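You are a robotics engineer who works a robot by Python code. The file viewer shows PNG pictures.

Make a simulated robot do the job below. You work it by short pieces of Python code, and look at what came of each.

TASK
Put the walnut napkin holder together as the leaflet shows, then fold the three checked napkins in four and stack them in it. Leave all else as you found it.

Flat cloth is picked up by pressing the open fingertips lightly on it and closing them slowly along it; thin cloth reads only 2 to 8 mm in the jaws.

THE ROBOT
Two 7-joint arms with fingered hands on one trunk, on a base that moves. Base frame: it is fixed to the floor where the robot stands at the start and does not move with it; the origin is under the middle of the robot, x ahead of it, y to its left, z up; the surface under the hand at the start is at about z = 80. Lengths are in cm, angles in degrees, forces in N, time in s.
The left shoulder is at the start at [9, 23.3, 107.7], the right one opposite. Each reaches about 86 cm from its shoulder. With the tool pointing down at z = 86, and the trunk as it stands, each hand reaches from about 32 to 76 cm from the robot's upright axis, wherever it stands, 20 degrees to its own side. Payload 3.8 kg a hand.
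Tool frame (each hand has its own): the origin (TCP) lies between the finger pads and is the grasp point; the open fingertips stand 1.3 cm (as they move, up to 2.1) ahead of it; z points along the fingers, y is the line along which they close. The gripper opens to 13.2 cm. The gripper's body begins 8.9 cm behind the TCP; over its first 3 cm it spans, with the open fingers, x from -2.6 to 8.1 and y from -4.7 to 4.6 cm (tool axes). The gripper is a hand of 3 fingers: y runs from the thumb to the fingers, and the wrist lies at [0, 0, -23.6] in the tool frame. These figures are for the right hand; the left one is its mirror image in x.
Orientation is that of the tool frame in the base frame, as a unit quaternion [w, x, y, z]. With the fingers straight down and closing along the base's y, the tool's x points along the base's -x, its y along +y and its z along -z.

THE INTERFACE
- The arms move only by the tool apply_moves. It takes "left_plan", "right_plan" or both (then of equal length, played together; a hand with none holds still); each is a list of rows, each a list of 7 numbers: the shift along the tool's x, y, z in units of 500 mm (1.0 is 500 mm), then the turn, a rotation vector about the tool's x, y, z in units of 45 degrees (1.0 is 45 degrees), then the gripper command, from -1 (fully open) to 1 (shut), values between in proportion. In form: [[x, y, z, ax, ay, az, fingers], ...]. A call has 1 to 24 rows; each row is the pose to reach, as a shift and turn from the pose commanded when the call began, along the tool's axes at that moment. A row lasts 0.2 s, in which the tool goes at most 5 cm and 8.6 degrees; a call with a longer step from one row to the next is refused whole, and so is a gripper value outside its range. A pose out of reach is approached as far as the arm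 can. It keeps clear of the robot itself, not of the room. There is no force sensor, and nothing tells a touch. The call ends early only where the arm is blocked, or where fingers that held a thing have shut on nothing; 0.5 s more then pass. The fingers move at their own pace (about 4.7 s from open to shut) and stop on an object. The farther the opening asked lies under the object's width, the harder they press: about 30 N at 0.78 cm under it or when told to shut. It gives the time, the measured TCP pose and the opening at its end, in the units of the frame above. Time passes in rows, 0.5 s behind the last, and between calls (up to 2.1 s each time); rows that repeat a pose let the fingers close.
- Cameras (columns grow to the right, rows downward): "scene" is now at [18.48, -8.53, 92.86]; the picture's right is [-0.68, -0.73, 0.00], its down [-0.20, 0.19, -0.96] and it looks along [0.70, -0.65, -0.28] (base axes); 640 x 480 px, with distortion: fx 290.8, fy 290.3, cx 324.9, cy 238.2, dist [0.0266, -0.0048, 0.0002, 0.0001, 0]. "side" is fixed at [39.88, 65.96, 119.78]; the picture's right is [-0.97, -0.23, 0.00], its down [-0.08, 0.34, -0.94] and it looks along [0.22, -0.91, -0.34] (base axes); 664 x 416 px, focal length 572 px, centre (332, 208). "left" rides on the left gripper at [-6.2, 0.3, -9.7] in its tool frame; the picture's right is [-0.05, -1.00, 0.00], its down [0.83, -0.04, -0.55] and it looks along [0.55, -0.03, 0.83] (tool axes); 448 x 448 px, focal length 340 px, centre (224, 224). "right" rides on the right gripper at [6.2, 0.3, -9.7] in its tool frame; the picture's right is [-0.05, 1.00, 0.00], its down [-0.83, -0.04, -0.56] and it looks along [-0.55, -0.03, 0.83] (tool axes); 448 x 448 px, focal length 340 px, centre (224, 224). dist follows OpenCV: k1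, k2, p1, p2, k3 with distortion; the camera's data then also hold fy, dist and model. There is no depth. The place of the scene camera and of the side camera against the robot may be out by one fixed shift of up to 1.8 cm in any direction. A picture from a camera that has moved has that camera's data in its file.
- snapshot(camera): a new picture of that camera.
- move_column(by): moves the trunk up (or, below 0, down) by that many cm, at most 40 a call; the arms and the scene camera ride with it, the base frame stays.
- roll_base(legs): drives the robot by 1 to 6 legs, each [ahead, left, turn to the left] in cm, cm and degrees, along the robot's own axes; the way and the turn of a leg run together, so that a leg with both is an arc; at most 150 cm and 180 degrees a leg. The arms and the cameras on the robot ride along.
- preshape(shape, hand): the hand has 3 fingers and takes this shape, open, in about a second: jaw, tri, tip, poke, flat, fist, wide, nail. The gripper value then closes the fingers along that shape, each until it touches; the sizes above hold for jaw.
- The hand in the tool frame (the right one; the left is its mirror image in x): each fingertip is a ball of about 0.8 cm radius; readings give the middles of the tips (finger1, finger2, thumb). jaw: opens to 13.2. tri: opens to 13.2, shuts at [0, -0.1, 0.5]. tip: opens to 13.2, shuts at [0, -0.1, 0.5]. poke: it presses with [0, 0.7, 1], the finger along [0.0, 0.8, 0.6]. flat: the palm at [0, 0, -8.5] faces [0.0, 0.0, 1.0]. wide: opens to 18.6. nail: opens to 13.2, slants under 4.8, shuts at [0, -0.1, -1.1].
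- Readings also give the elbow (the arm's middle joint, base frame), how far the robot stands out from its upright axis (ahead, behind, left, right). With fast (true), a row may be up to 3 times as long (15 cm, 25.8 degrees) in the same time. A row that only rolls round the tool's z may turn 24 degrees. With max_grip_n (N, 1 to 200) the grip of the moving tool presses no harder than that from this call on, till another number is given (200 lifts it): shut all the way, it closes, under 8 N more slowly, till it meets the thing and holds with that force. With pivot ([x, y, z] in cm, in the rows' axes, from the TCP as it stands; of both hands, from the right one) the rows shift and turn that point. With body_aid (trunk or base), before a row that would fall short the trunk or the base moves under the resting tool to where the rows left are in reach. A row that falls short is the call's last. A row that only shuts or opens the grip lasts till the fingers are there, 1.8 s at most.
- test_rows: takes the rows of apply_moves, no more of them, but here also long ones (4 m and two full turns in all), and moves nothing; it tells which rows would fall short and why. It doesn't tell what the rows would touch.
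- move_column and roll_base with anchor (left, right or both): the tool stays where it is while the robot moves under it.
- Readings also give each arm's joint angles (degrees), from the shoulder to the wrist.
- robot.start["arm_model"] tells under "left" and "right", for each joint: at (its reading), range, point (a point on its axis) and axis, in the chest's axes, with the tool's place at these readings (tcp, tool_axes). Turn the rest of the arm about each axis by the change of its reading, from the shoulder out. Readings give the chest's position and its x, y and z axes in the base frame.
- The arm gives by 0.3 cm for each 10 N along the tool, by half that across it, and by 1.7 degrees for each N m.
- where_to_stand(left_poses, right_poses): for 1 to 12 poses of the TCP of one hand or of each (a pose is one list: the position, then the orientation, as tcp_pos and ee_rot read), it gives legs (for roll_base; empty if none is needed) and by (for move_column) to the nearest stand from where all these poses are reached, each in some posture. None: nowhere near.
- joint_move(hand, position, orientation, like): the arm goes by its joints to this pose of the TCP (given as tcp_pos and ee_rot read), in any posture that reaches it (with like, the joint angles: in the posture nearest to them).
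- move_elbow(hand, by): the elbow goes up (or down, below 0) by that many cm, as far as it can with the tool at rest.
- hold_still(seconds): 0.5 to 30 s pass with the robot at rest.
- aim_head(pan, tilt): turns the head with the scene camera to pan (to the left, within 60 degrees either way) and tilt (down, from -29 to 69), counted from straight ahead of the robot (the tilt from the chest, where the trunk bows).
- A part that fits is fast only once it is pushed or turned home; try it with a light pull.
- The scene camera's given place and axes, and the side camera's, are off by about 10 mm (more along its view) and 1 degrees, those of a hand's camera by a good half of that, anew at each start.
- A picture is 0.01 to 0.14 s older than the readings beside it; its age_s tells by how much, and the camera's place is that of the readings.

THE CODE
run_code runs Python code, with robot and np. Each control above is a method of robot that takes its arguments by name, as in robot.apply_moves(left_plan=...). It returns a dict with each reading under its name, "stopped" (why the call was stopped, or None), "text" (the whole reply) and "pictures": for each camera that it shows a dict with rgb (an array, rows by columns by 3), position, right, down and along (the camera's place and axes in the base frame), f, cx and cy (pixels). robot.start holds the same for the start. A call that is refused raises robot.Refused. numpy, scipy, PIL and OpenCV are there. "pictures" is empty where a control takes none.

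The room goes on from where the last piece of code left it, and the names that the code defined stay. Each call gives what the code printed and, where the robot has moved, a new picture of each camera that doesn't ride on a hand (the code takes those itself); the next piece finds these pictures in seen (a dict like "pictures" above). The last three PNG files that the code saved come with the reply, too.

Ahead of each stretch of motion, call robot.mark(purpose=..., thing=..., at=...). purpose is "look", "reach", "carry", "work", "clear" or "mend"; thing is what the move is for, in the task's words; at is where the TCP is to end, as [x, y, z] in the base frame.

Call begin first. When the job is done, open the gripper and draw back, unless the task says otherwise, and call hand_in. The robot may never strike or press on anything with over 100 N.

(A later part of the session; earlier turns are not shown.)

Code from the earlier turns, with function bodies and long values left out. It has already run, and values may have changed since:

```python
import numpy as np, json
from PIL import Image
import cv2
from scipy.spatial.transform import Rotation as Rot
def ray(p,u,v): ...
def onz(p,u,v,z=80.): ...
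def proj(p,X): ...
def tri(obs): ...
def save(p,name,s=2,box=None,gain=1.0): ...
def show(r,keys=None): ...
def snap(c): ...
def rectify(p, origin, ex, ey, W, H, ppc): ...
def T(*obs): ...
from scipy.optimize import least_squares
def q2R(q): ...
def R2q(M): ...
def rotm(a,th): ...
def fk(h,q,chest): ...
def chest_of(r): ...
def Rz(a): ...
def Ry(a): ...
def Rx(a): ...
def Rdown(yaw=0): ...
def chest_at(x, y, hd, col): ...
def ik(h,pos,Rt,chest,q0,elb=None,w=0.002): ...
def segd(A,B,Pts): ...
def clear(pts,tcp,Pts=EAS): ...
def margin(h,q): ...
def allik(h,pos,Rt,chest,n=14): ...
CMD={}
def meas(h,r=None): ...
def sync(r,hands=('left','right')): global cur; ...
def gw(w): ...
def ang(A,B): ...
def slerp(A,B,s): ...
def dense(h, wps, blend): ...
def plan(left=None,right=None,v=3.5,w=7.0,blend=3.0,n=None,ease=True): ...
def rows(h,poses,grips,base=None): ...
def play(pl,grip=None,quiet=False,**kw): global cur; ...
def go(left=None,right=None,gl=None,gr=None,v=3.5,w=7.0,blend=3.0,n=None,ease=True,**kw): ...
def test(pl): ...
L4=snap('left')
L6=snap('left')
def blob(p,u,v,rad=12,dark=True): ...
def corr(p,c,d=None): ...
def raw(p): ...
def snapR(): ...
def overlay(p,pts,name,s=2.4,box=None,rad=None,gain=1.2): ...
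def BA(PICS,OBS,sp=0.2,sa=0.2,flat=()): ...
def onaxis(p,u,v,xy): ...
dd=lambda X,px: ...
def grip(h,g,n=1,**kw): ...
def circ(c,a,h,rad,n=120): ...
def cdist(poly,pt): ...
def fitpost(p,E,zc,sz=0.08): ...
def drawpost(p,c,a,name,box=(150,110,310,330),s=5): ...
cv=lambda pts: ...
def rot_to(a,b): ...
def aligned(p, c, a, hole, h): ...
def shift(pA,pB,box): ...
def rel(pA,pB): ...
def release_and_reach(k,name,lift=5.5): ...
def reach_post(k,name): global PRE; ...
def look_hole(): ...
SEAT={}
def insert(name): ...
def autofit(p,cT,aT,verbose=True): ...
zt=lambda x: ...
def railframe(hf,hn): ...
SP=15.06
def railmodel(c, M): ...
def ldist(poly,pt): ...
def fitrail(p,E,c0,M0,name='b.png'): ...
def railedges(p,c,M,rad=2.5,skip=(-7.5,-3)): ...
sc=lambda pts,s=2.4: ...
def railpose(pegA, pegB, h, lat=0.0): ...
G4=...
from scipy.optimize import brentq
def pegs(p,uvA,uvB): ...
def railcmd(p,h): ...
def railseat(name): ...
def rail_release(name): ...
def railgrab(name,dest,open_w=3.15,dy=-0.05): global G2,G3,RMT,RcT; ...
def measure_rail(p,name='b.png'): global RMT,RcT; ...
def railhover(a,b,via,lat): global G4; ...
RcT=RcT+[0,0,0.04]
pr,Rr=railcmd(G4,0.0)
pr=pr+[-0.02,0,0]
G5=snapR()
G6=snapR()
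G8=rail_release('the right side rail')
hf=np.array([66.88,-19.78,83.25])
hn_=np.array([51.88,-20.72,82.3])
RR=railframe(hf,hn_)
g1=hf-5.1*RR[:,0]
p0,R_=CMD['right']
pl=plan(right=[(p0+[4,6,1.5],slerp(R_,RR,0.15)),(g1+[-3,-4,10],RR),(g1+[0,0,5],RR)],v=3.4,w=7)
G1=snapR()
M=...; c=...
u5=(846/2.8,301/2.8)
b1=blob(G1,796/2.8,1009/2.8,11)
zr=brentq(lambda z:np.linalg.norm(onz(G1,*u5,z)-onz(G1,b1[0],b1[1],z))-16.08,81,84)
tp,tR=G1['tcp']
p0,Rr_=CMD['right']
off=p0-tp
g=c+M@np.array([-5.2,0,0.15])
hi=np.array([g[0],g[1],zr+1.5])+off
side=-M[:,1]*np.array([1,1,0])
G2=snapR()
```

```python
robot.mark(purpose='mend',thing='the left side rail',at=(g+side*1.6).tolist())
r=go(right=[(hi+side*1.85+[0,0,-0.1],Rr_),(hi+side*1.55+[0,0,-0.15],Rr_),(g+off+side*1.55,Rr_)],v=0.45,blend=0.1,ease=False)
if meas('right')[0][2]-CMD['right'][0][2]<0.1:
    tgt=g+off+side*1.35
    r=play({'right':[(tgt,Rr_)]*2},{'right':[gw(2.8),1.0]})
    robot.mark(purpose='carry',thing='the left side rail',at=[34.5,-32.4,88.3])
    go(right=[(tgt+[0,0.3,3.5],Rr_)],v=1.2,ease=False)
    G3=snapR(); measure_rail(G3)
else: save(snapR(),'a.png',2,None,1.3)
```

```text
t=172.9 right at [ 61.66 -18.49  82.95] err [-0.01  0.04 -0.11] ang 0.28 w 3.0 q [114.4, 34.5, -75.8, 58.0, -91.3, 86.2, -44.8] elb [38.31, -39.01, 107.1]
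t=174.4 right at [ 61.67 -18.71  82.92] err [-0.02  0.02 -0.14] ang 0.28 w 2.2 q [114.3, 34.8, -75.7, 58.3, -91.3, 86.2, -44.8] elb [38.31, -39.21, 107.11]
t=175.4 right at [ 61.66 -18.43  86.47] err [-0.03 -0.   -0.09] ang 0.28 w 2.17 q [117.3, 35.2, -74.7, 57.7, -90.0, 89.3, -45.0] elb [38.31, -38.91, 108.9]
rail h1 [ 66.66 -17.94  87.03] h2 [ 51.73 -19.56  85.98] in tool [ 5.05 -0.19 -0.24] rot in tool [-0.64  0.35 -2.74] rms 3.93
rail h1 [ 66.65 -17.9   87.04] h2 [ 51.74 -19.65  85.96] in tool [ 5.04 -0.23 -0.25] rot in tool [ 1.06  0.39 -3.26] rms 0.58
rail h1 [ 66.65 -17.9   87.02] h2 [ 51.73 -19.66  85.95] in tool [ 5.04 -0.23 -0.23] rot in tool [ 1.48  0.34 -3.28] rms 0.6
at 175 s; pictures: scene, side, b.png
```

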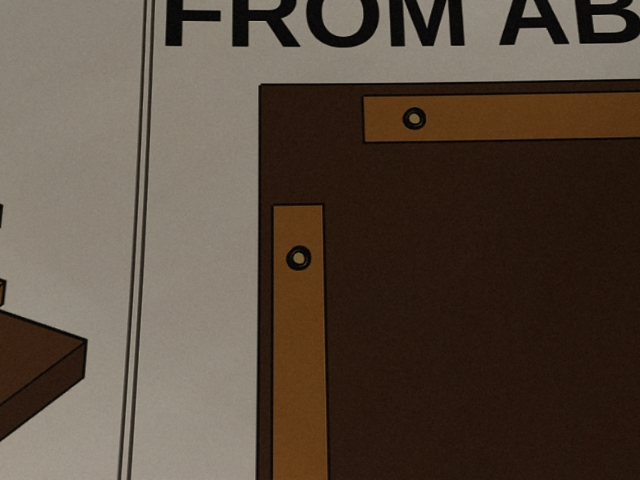

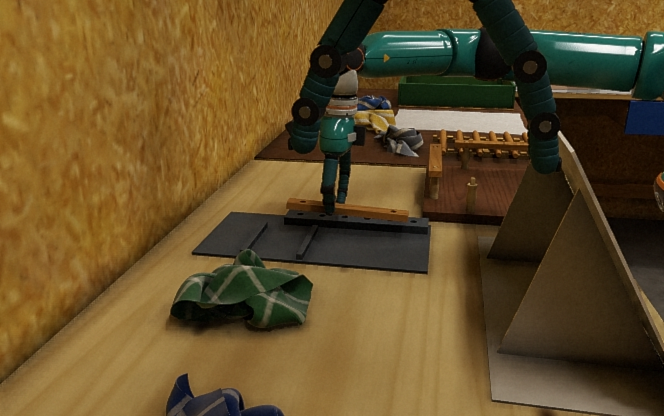

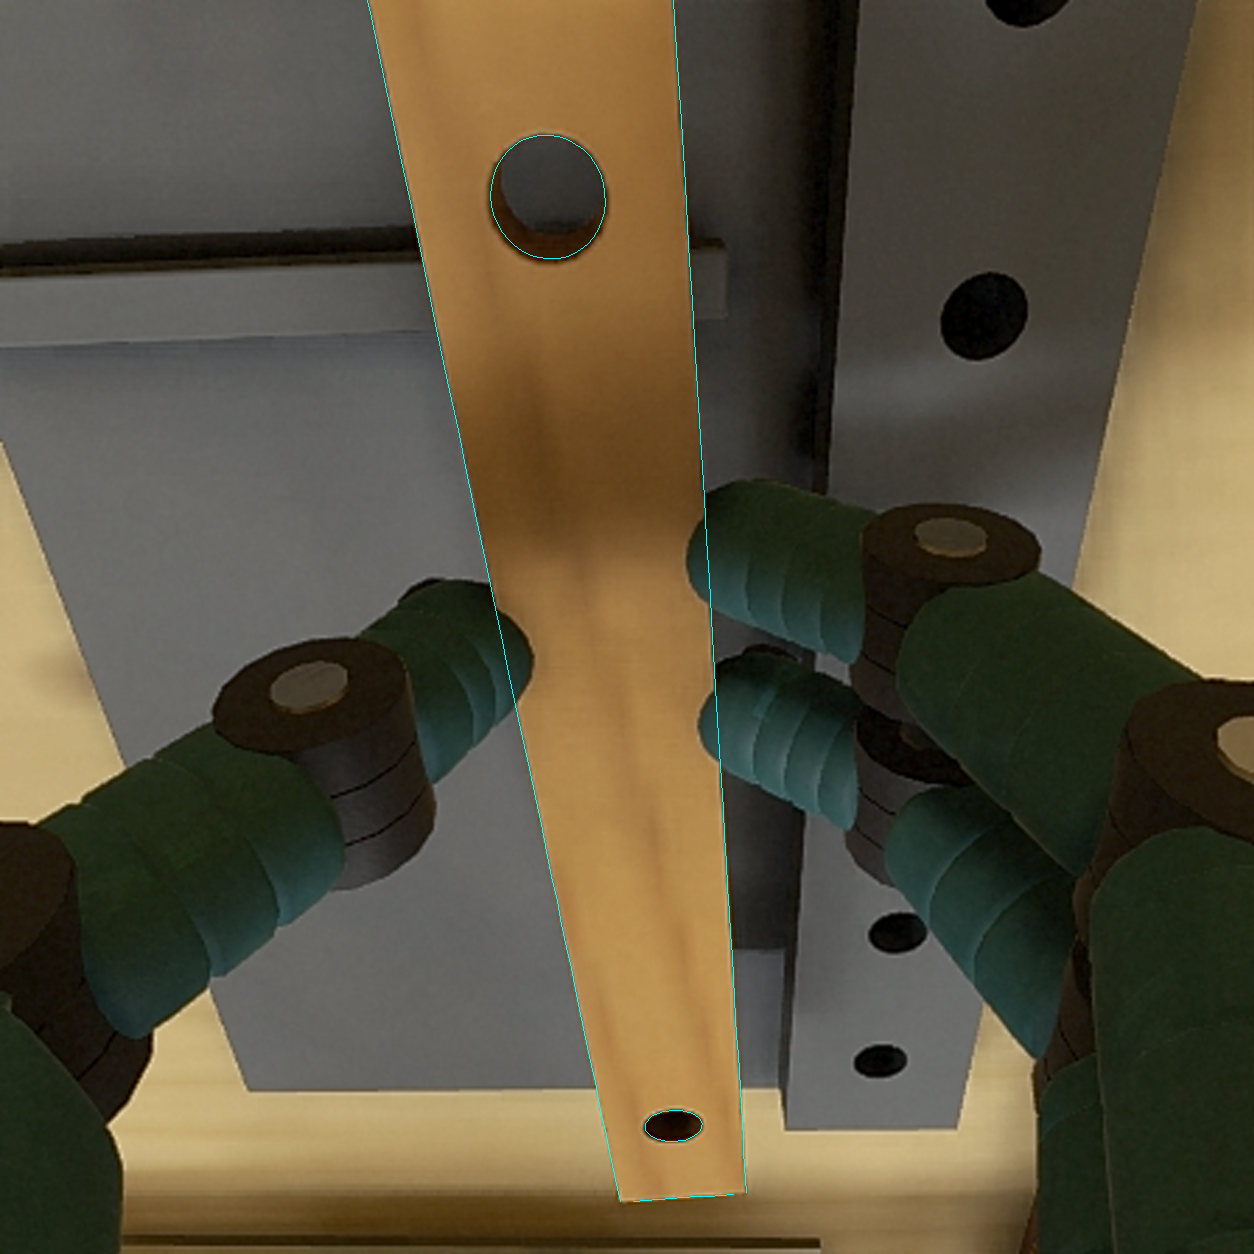

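```python
railhover('Lf','Ln',[(55,-32,94.5),(40,-34.8,94.3)],2.4)
measure_rail(G4,None)
```

```text
every row is in reach
right fingertips at the last pose, as now bent (base frame): [[35.9, -36.5, 90.5], [33.5, -36.6, 90.6], [34.7, -33.1, 90.6]]
t=178.7 right at [ 34.77 -34.78  90.98] err [ 0.04 -0.03 -0.11] ang 0.24 w 2.2 q [112.6, 85.5, -67.3, 133.6, -74.1, 91.1, -15.1] elb [24.49, -62.32, 113.91]
rail h1 [ 39.8  -34.58  91.18] h2 [ 24.74 -34.96  91.21] in tool [ 5.03 -0.17 -0.23] rot in tool [-0.7   0.17 -1.1 ] rms 3.93
rail h1 [ 39.8  -34.53  91.34] h2 [ 24.74 -34.87  91.2 ] in tool [ 5.03 -0.21 -0.39] rot in tool [-0.17  0.77 -0.95] rms 2.18
rail h1 [ 39.81 -34.53  91.41] h2 [ 24.75 -34.83  91.21] in tool [ 5.04 -0.21 -0.45] rot in tool [ 0.2   0.99 -0.79] rms 1.02
at 179 s; pictures: scene, side, a.png
```

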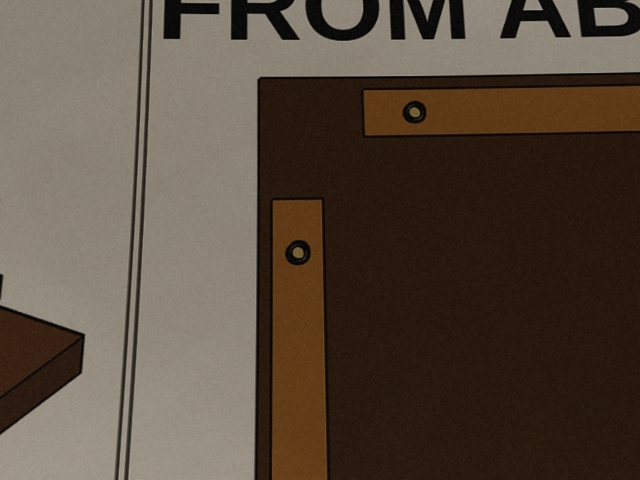

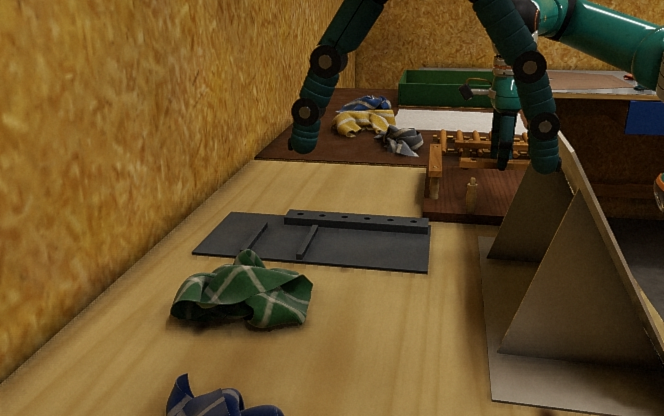

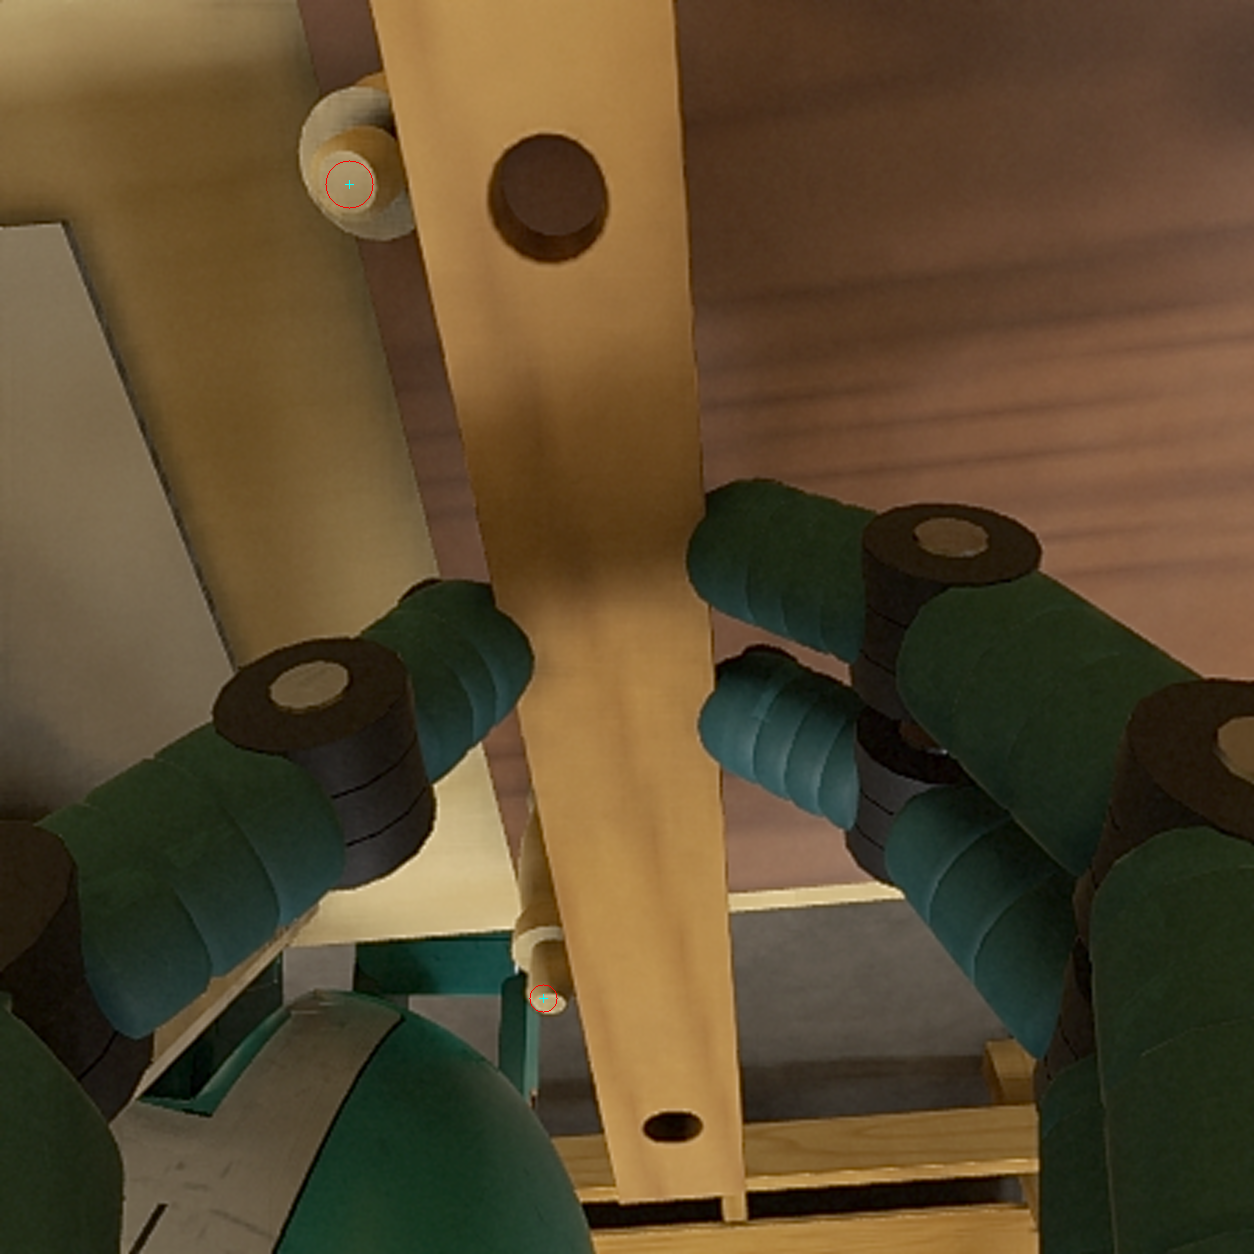

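```python
RcT=np.array([5.04,-0.23,-0.18]); RMT=Rot.from_rotvec(np.radians([1.0,0.2,-3.28])).as_matrix()
tp,tR=G4['tcp']; print(proj(G4,tp+tR@RcT)*2.8,proj(G4,tp+tR@(RcT-SP*RMT[:,0]))*2.8)
pA,pB=pegs(G4,(348/2.8,182/2.8),(550/2.8,1003/2.8))
pr,Rr=railcmd(G4,0.0); print(pr)
r=go(right=[(pr+[0,0,1.3],Rr),(pr+[0,0,0.3],Rr)],v=0.9,w=2,blend=0.4)
G5=snapR()
ok=railseat('the left side rail')
G6=snapR(); save(np.hstack([G5['rgb'],G6['rgb']]),'a.png',2,None,1.5)
```

```text
[[549.4  194.37]] [[ 672.54 1125.69]]
pegs [ 39.61 -32.1   88.5 ] [ 24.58 -33.17  88.5 ]
[ 34.53 -32.38  89.64]
t=180.3 right at [ 34.6  -32.35  89.85] err [ 0.07  0.03 -0.09] ang 0.21 w 2.2 q [113.6, 80.6, -69.8, 134.0, -76.1, 89.7, -10.8] elb [26.67, -60.71, 113.6]
t=181.4 right at [ 34.59 -32.38  88.87] err [ 0.06 -0.   -0.12] ang 0.21 w 2.17 q [112.4, 80.3, -70.3, 134.3, -77.7, 88.9, -10.6] elb [26.78, -60.69, 113.11]
t=182.6 right at [ 34.55 -32.33  88.2 ] err [0.02 0.05 0.56] ang 0.41 w 2.2 q [111.3, 80.1, -70.5, 134.7, -79.1, 88.3, -10.2] elb [26.91, -60.69, 112.79]
at 183 s; pictures: scene, side, a.png
```

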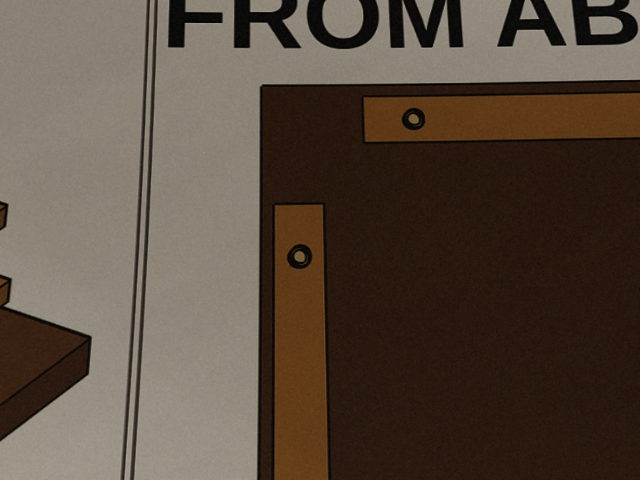

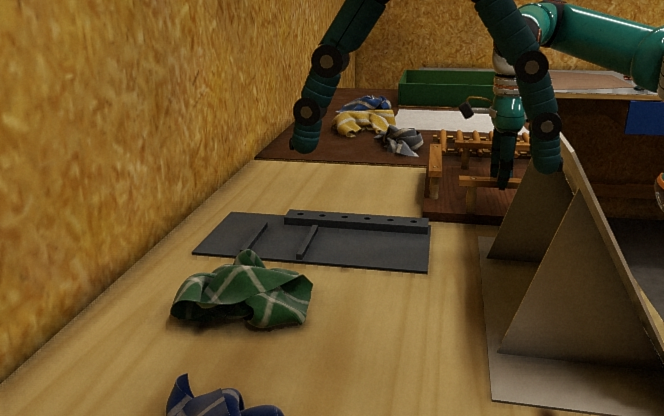

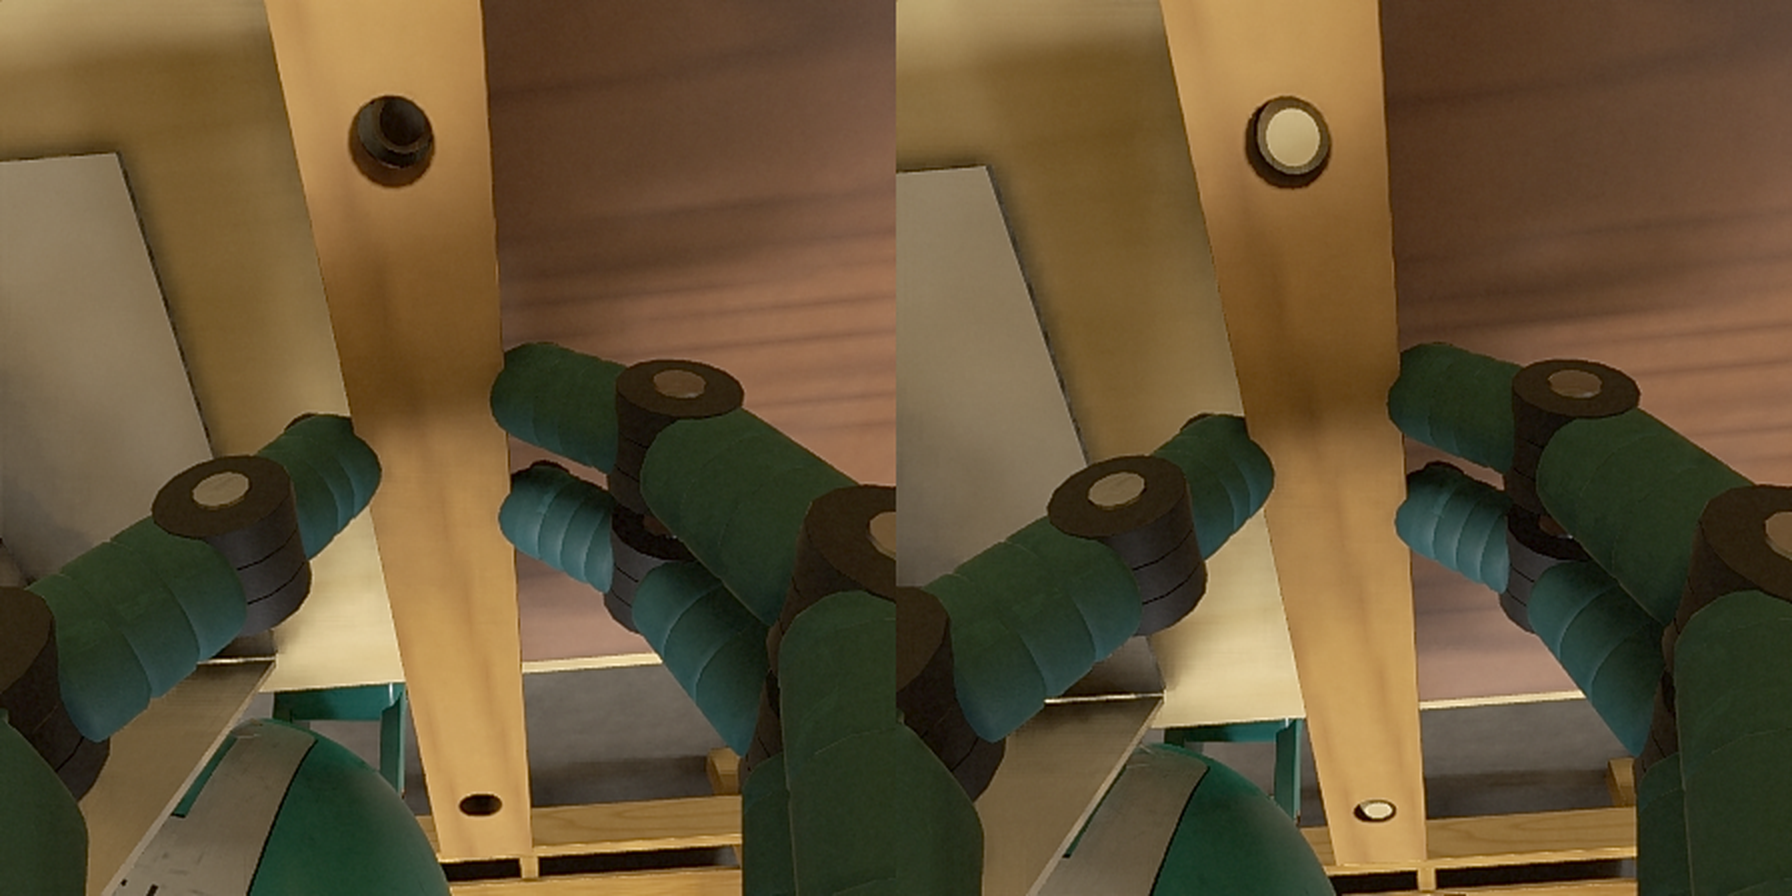

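```python
G8=rail_release('the left side rail')
robot.mark(purpose='clear',thing='the napkin holder',at=[44,-46,103])
p0,R_=CMD['right']
pl=plan(right=[(p0+[3,-5,3],slerp(R_,Rdown(90),0.2)),((44,-46,103),Rdown(90))],v=3,w=7.5)
r=play(pl,{'right':gw(5)})
r=robot.move_column(by=11.5); sync(r); show(r)
r=robot.aim_head(pan=45,tilt=20); cur=r
HA=snapR(); save(HA,'a.png',2.4,None,1.2); save(snap('scene'),'b.png',2,None,1.2)
```

```text
t=188.2 right at [ 44.04 -46.06 102.89] err [ 0.04 -0.06 -0.11] ang 0.11 w 4.97 q [123.9, 91.2, -69.8, 102.0, -69.3, 106.2, 42.9] elb [21.5, -63.31, 117.29]
t : 190.2
stopped : None
left_tcp_pos : [43.93, 31.76, 121.65]
left_ee_rot : [-0.002, -0.705, 0.709, 0.002]
left_gripper_width : 13.2
left_joint angles : [109.1, 79.3, -73.6, 64.5, -78.0, 114.9, 11.4]
left_elbow : [17.1, 34.31, 132.4]
right_tcp_pos : [44.17, -46.05, 114.1]
right_ee_rot : [0.001, 0.707, -0.707, -0.001]
right_gripper_width : 4.97
right_joint angles : [90.3, 73.3, -53.0, 87.3, -80.1, 111.6, 37.9]
right_elbow : [20.59, -60.59, 126.39]
robot x, y, heading : [-3.07, -13.48, 0.3]
trunk travel left (down, up) : [-48.0, 0.2]
chest position : [-4.75, -13.3, 118.26]
head pan, tilt : [0.0, 24.0]
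at 192 s; pictures: scene, side, a.png, b.png
```

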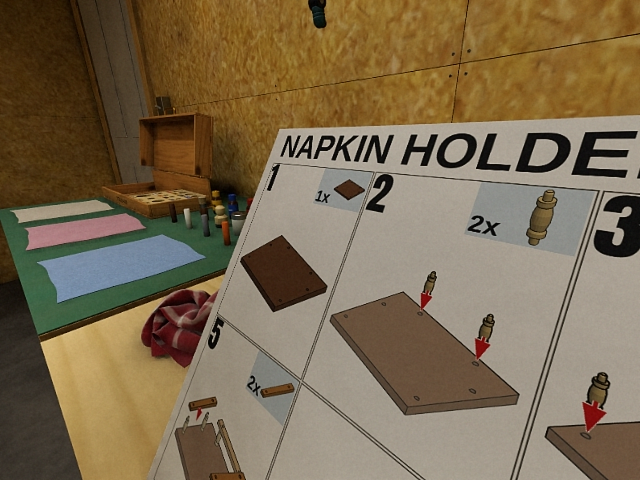

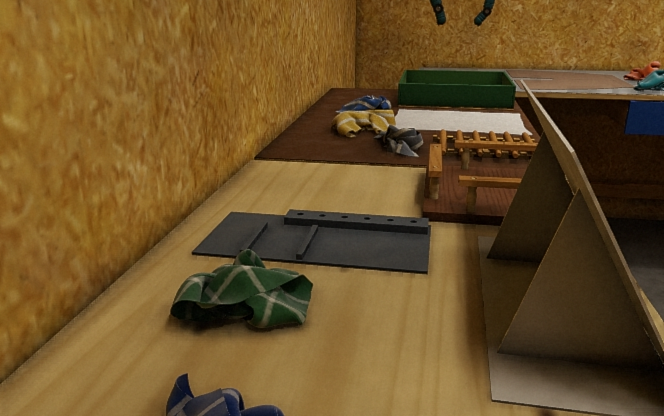

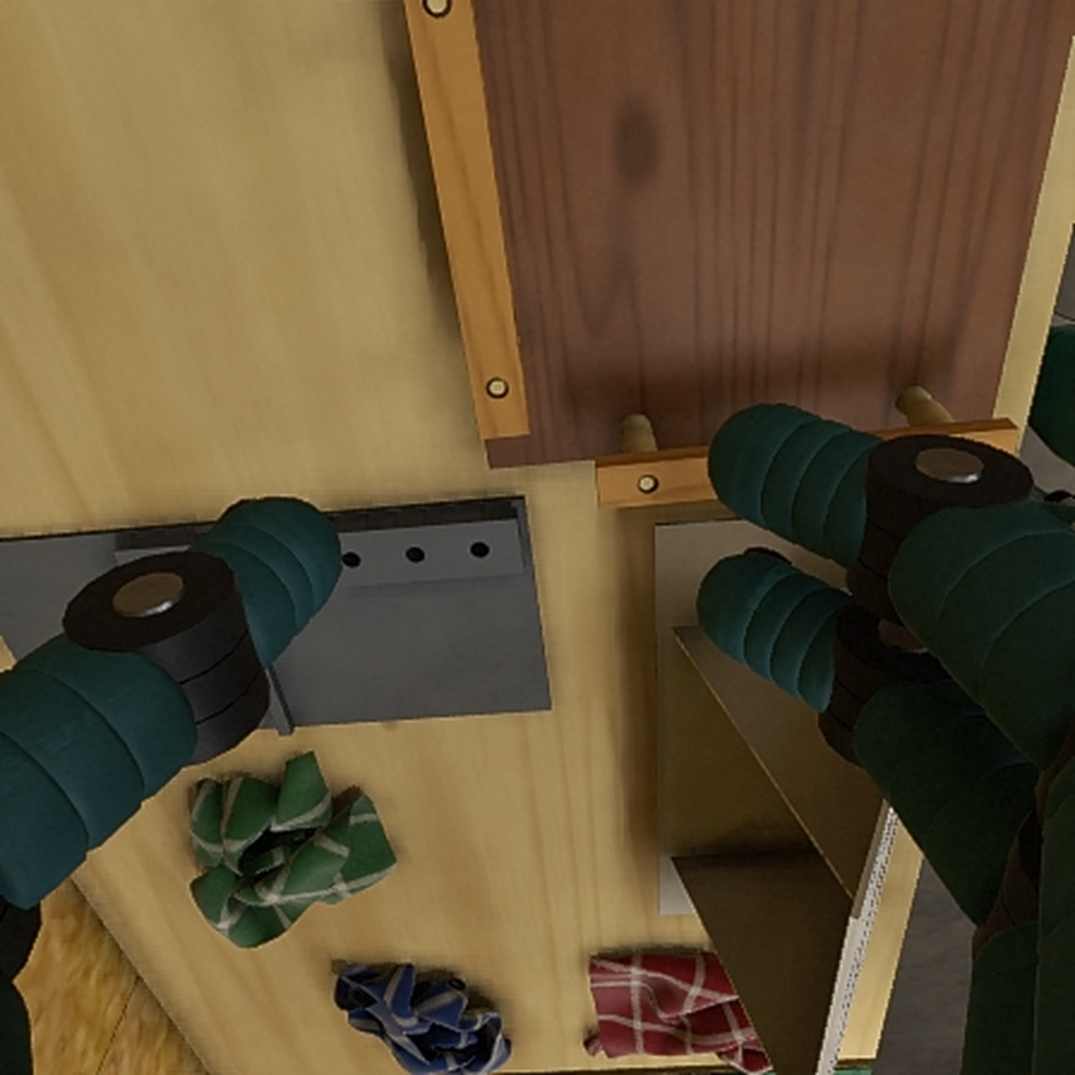

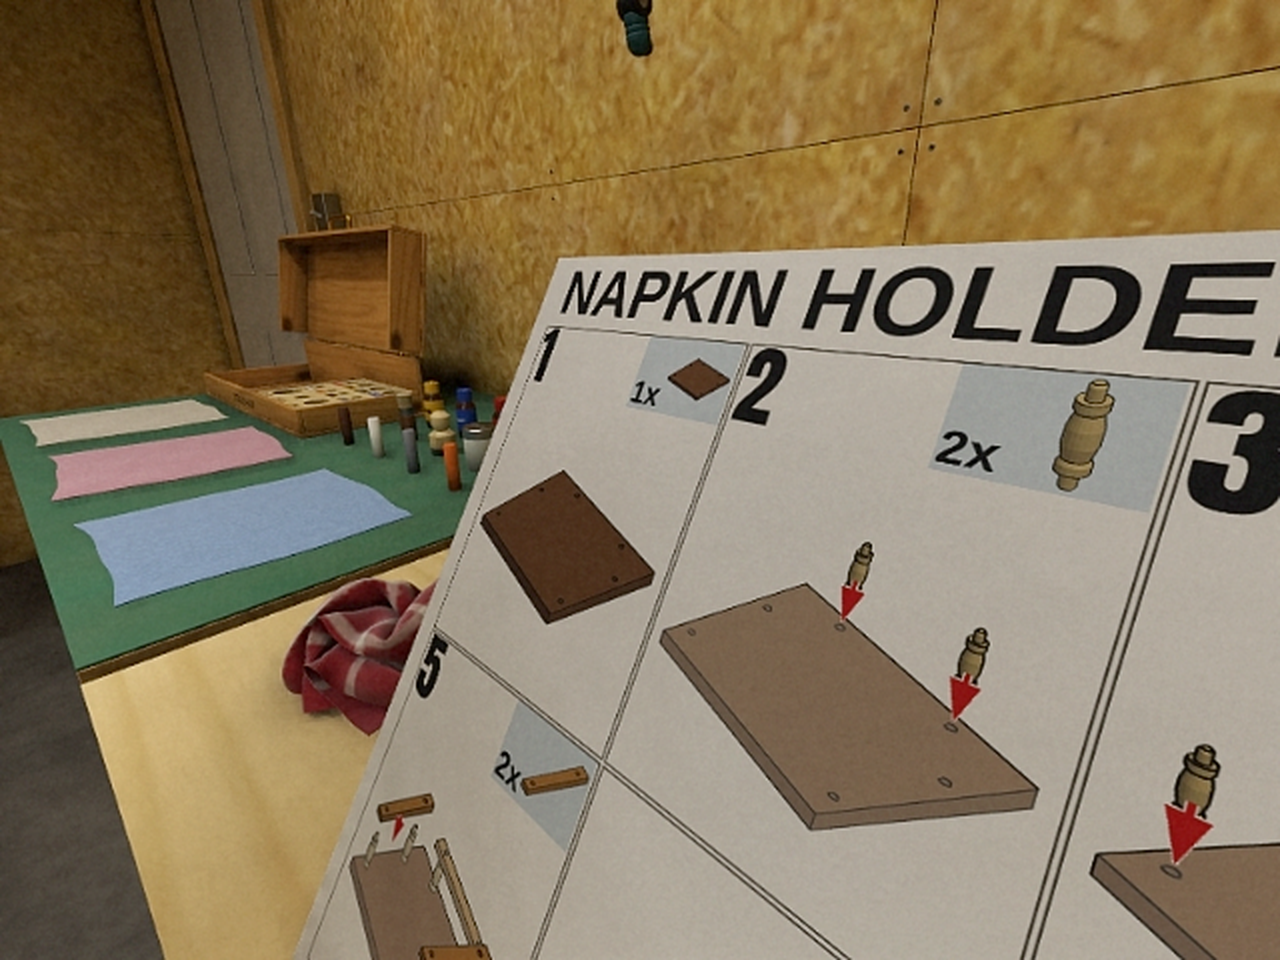

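```python
robot.mark(purpose='reach',thing='the red checked napkin',at=[44,4,114])
r=robot.roll_base(legs=[[0,49.5,0]]); sync(r); show(r,['stopped','robot','tcp'])
r=robot.aim_head(pan=-8,tilt=42); cur=r
pl=plan(left=[((42,50,114),Rdown(90))],v=4)
r=play(pl,{'left':gw(9)})
def snapL():
    p0=snap('left'); p=corr(p0,CL); p['raw']=p0; p['tcp']=meas('left'); p['tips']=cur['left_fingertips']; return p
CL=np.zeros(6)
NL=snapL();NR=snapR();NS=snap('scene')
save(NL,'a.png',2.4,None,1.1);save(NR,'b.png',2.4,None,1.2);save(NS,'c.png',2.2,None,1.2)
```

```text
stopped : stopped in leg 1: the robot was blocked (the scanner: something stands in the base's way); the commanded pose is now the measured one
left_tcp_pos : [43.64, 63.62, 121.97]
right_tcp_pos : [43.85, -14.23, 114.41]
robot x, y, heading : [-3.42, 18.82, -0.2]
t=202.5 left at [ 41.99  50.   113.99] err [-0.01  0.   -0.01] ang 0.2 w 8.7 q [105.8, 78.5, -76.3, 93.1, -70.3, 100.8, 39.4] elb [17.79, 66.21, 131.2]
at 202 s; pictures: scene, side, a.png, b.png, c.png
```

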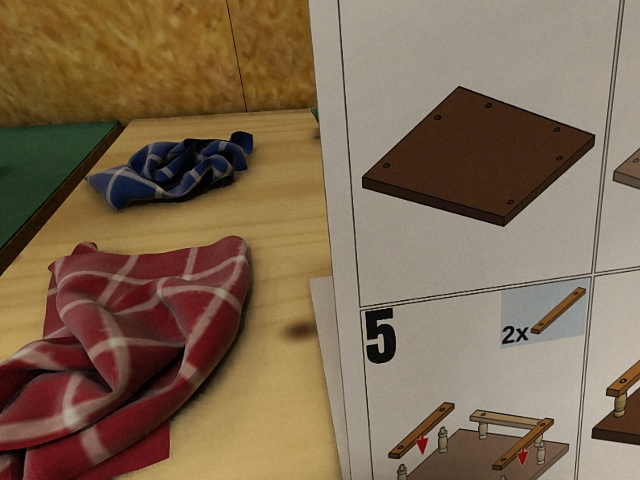

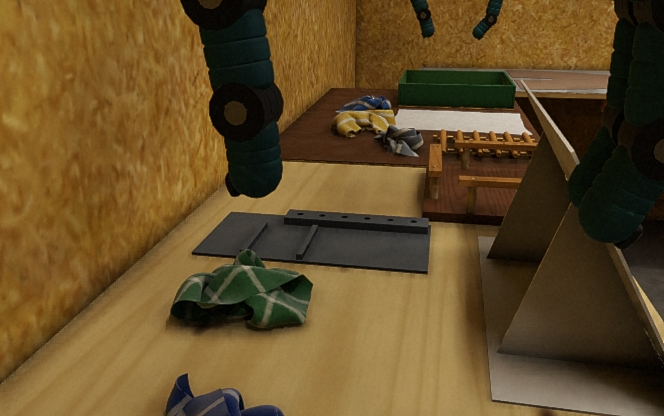

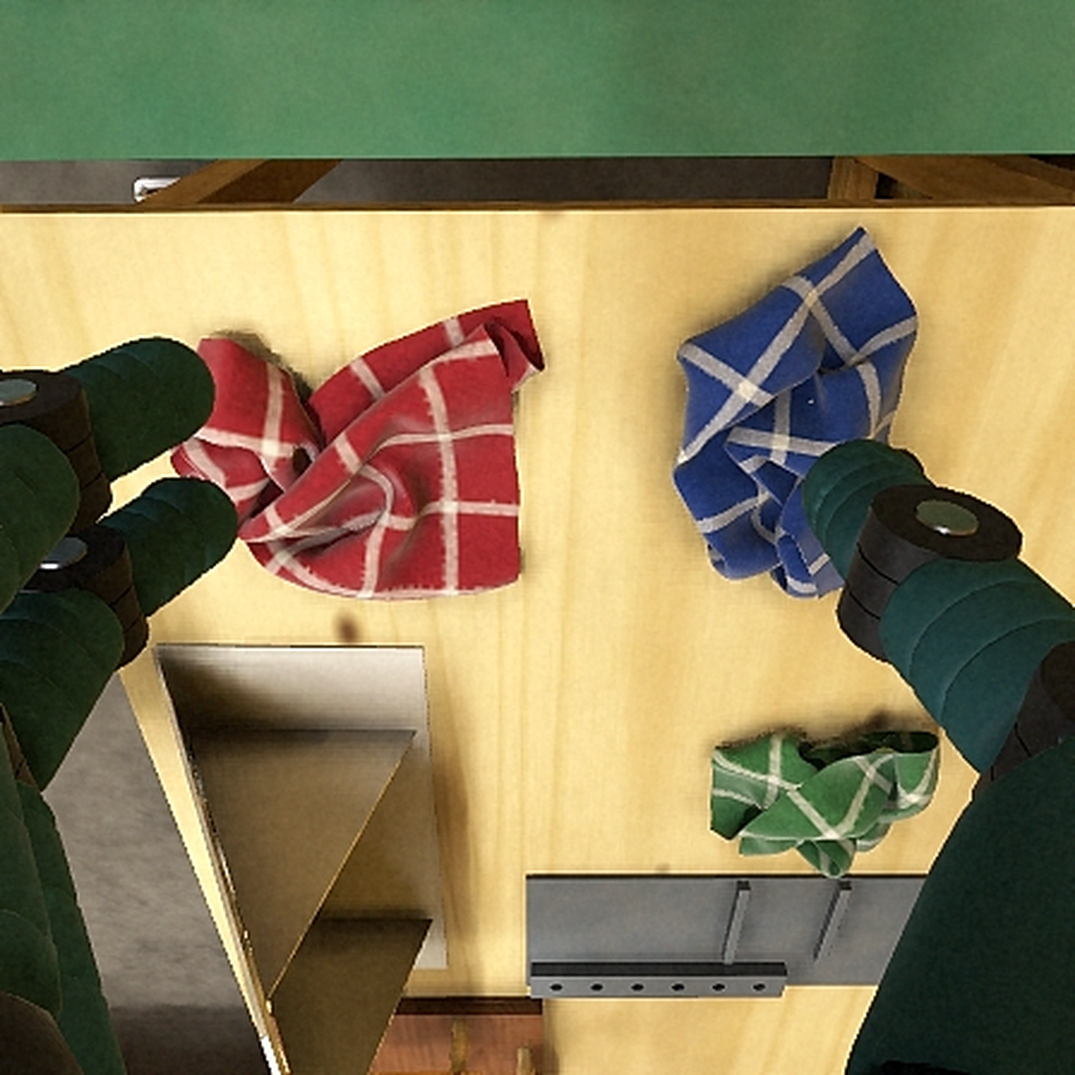

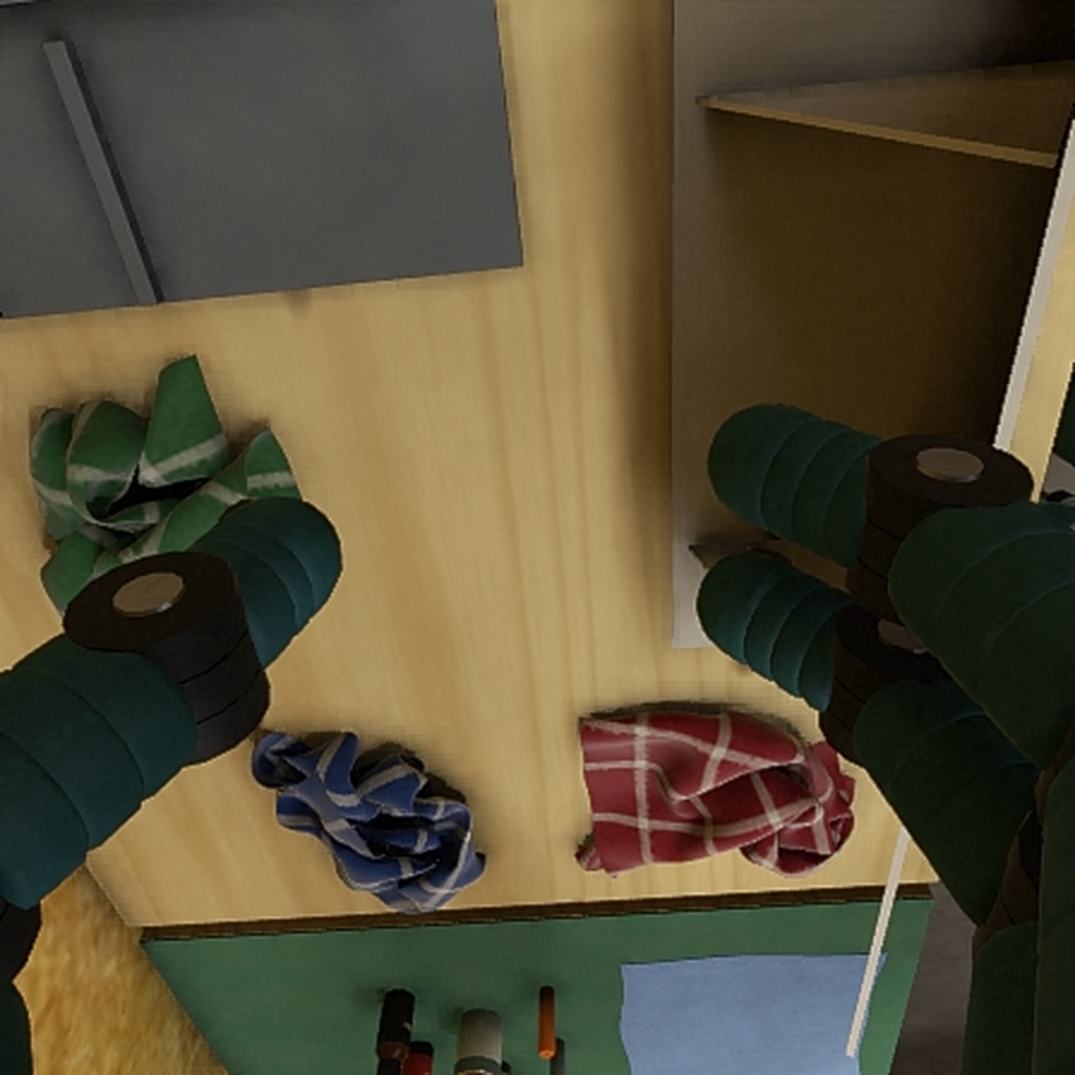

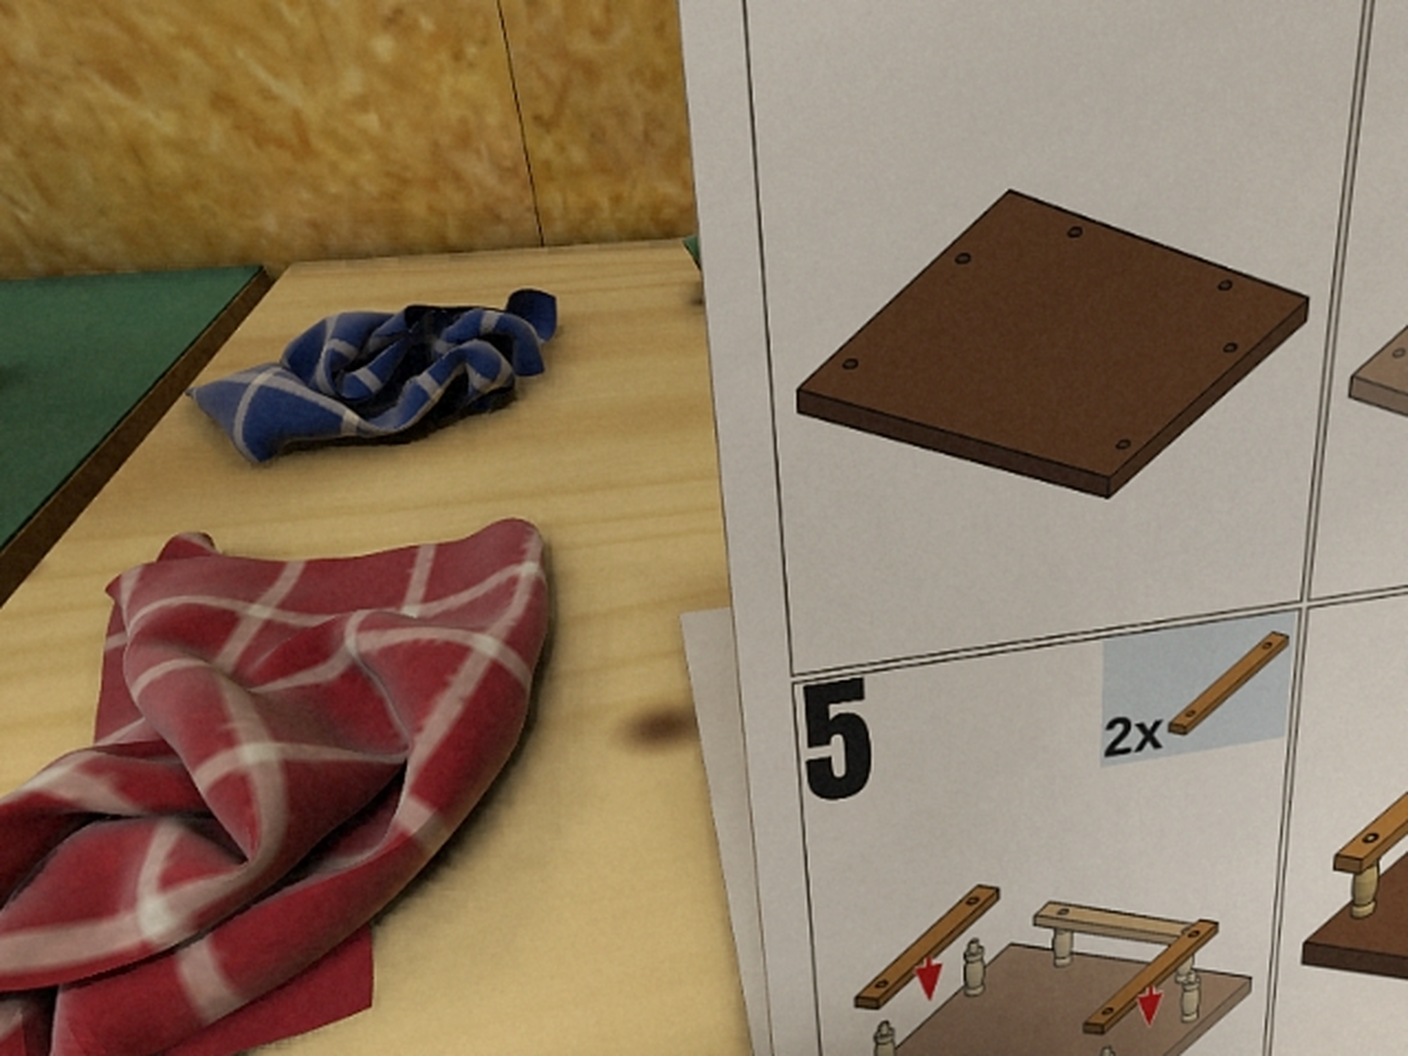

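```python
print(onz(NL,155/2.4,187/2.4,2))
robot.mark(purpose='look',thing='the floor to the left',at=[42,50,114])
r=robot.aim_head(pan=58,tilt=62); cur=r
FS=snap('scene'); save(FS,'a.png',2.2,None,1.8); print(FS['position'],r['stands out'])
```

```text
[-10.66  30.87   2.  ]
[14.7  23.58 99.99] [54.0, 28.0, 55.0, 54.0]
at 204 s; pictures: scene, side, a.png
```

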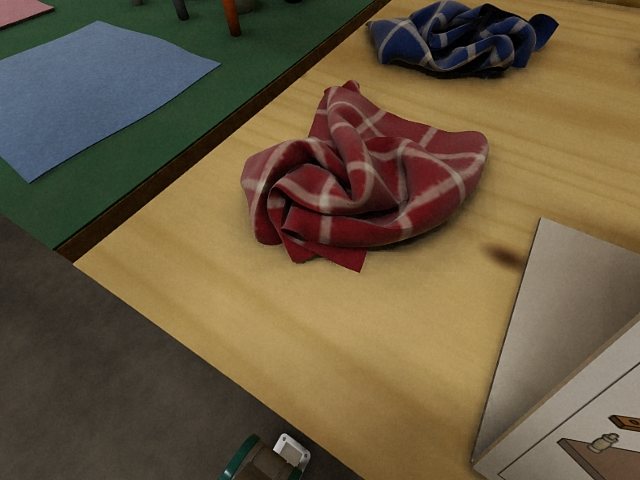

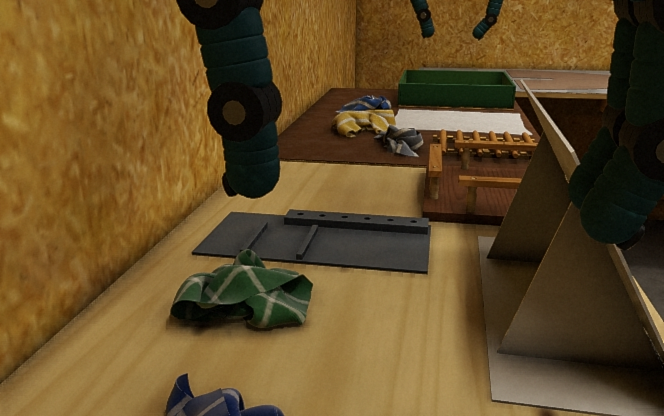

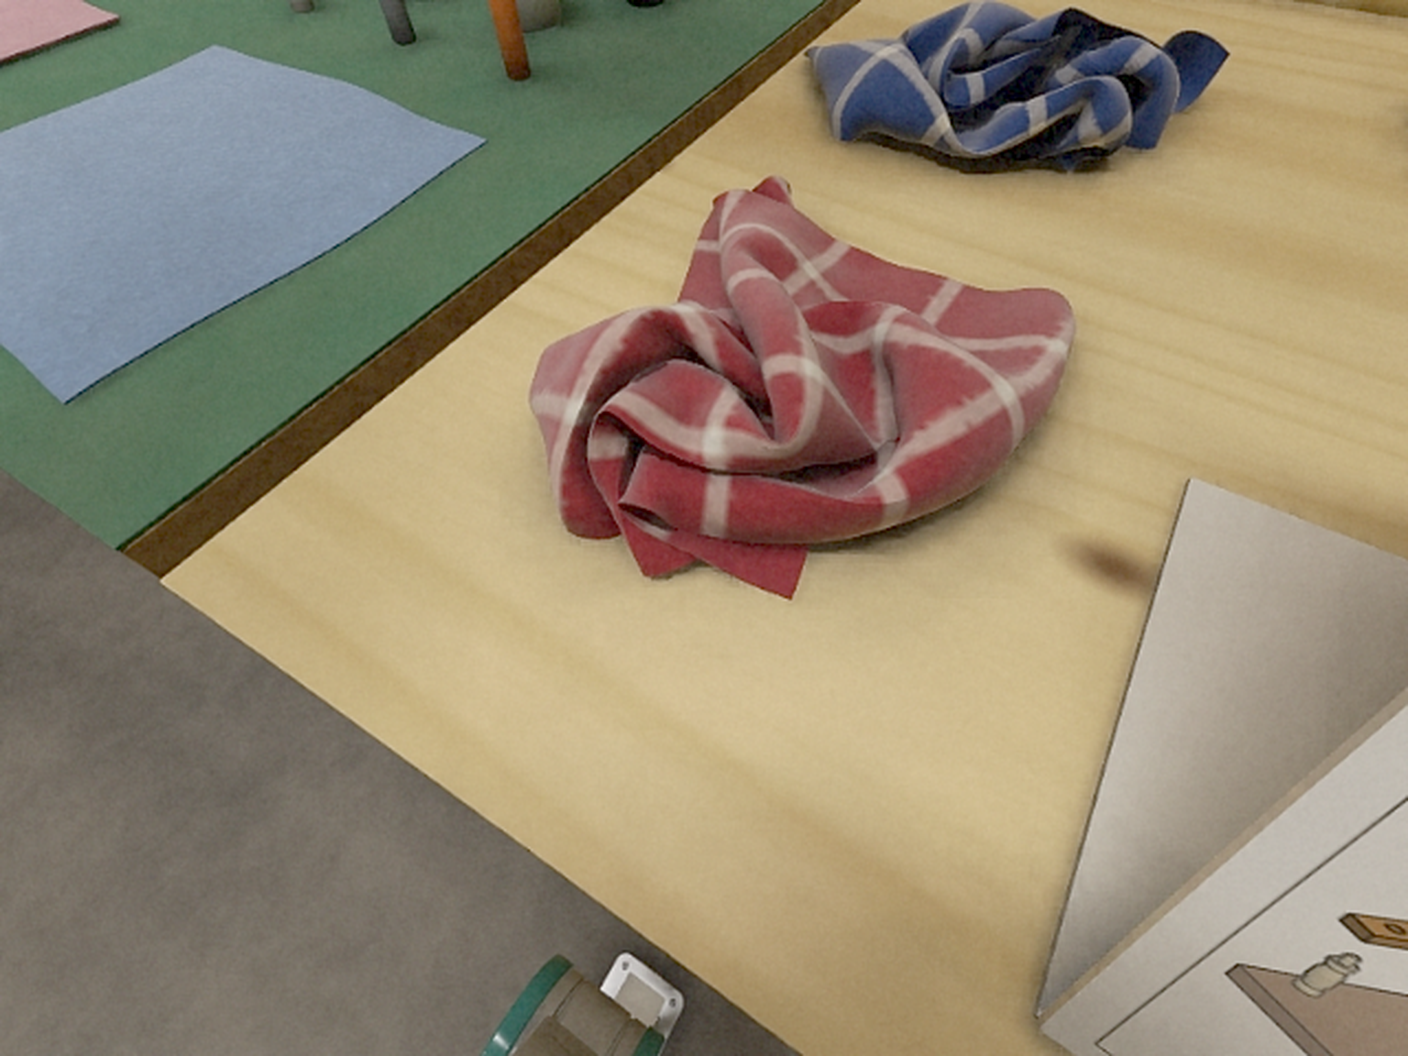

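```python
KP=dict(Lf=SEAT['Lf'],BL=SEAT['BL'],BR=SEAT['BR'],Rf=SEAT['Rf'],Rn=SEAT['Rn'],r3f=[63.33,-10.46,83.3],r3n=[48.35,-11.58,82.3],r2f=[66.68,-14.5,83.33],r2n=[51.81,-16.67,82.34],r1f=[66.89,-19.76,83.33],r1n=[51.9,-20.71,82.34],k1=[48.65,-24.42,82.35],k6=[68.7,-23.3,82.35])
ob=[(L4,dict(Lf=(419,840),BL=(489,874),BR=(494,953),Rf=(439,980),Rn=(311,981),r3n=(518,694),r3f=(695,699),r2n=(556,736),r2f=(727,736),r1n=(553,767),r1f=(718,775))),
(L6,dict(Lf=(404,957),BL=(483,990),r3n=(517,807),r3f=(722,815),r2n=(560,852),r2f=(757,853),r1n=(557,883),r1f=(746,894))),
(NL['raw'],dict(k1=(556,987),k6=(760,987)))]
ob=[(p,{k:blob(p,u/2.4,v/2.4,4)[:2] for k,(u,v) in d.items()}) for p,d in ob]
tp,tR=NL['tcp']; print(NL['tips'])
tipo=[(tp+tR@np.array(t),np.array(uv)/2.4) for t,uv in zip(NL['tips'],[(157,391),(188,525),(862,497)])]
def f(x):
    e=[]
    for i,(p,d) in enumerate(ob):
        q=corr(p,x[:6],x[6+6*i:12+6*i]); e+=[(proj(q,KP[k])[0]-uv)/0.6 for k,uv in d.items()]
    q=corr(NL['raw'],x[:6]); e+=[(proj(q,X)[0]-uv)/2.5 for X,uv in tipo]
    D=x[6:].reshape(-1,6)
    return np.r_[np.ravel(e),x[:3]/0.4,x[3:6]/0.5,D[:,:3].ravel()/0.3,D[:,3:].ravel()/0.2]
s=least_squares(f,np.zeros(24)); CL=s.x[:6]; print(CL,s.x[6:].reshape(-1,6),np.abs(s.fun).max())
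NL=snapL()
overlay(NL,[tp+tR@np.array(t) for t in NL['tips']],'a.png',2,None,0.8,1.3)
ZT=80.3
def topview(p,x0,x1,y0,y1,z=ZT,ppc=20,name='b.png',gain=1.1,grid=5):
    im=rectify(p,(x1,y1,z),(0,-1,0),(-1,0,0),y1-y0,x1-x0,ppc); im=np.clip(255*(im/255.)**(1/gain),0,255).astype(np.uint8)
    for x in range(int(np.ceil(x0/grid))*grid,int(x1)+1,grid):
        for y in range(int(np.ceil(y0/grid))*grid,int(y1)+1,grid): cv2.drawMarker(im,(int((y1-y)*ppc),int((x1-x)*ppc)),(0,255,255),cv2.MARKER_CROSS,7,1)
        cv2.putText(im,str(x),(2,int((x1-x)*ppc)+5),0,0.5,(0,0,0),2)
    for y in range(int(np.ceil(y0/grid))*grid,int(y1)+1,grid): cv2.putText(im,str(y),(int((y1-y)*ppc)-8,14),0,0.5,(0,0,0),2)
    if name: Image.fromarray(im).save(name)
    return im
topview(NL,12,84,-14,56,ZT+1.5,16)
save(NL,'c.png',6,(60,110,240,260),1.1)
```

```text
[[-1.23, 5.25, 0.62], [1.21, 5.23, 0.47], [0.02, -5.44, 0.42]]
[ 0.3   0.4  -0.67  0.05  0.4  -0.02] [[-0.    0.08  0.1   0.03  0.01  0.02]
 [-0.08  0.01  0.13  0.01 -0.03  0.05]
 [-0.05  0.05  0.03 -0.    0.   -0.02]] 1.6814172269444427
at 204 s; pictures: a.png, b.png, c.png
```

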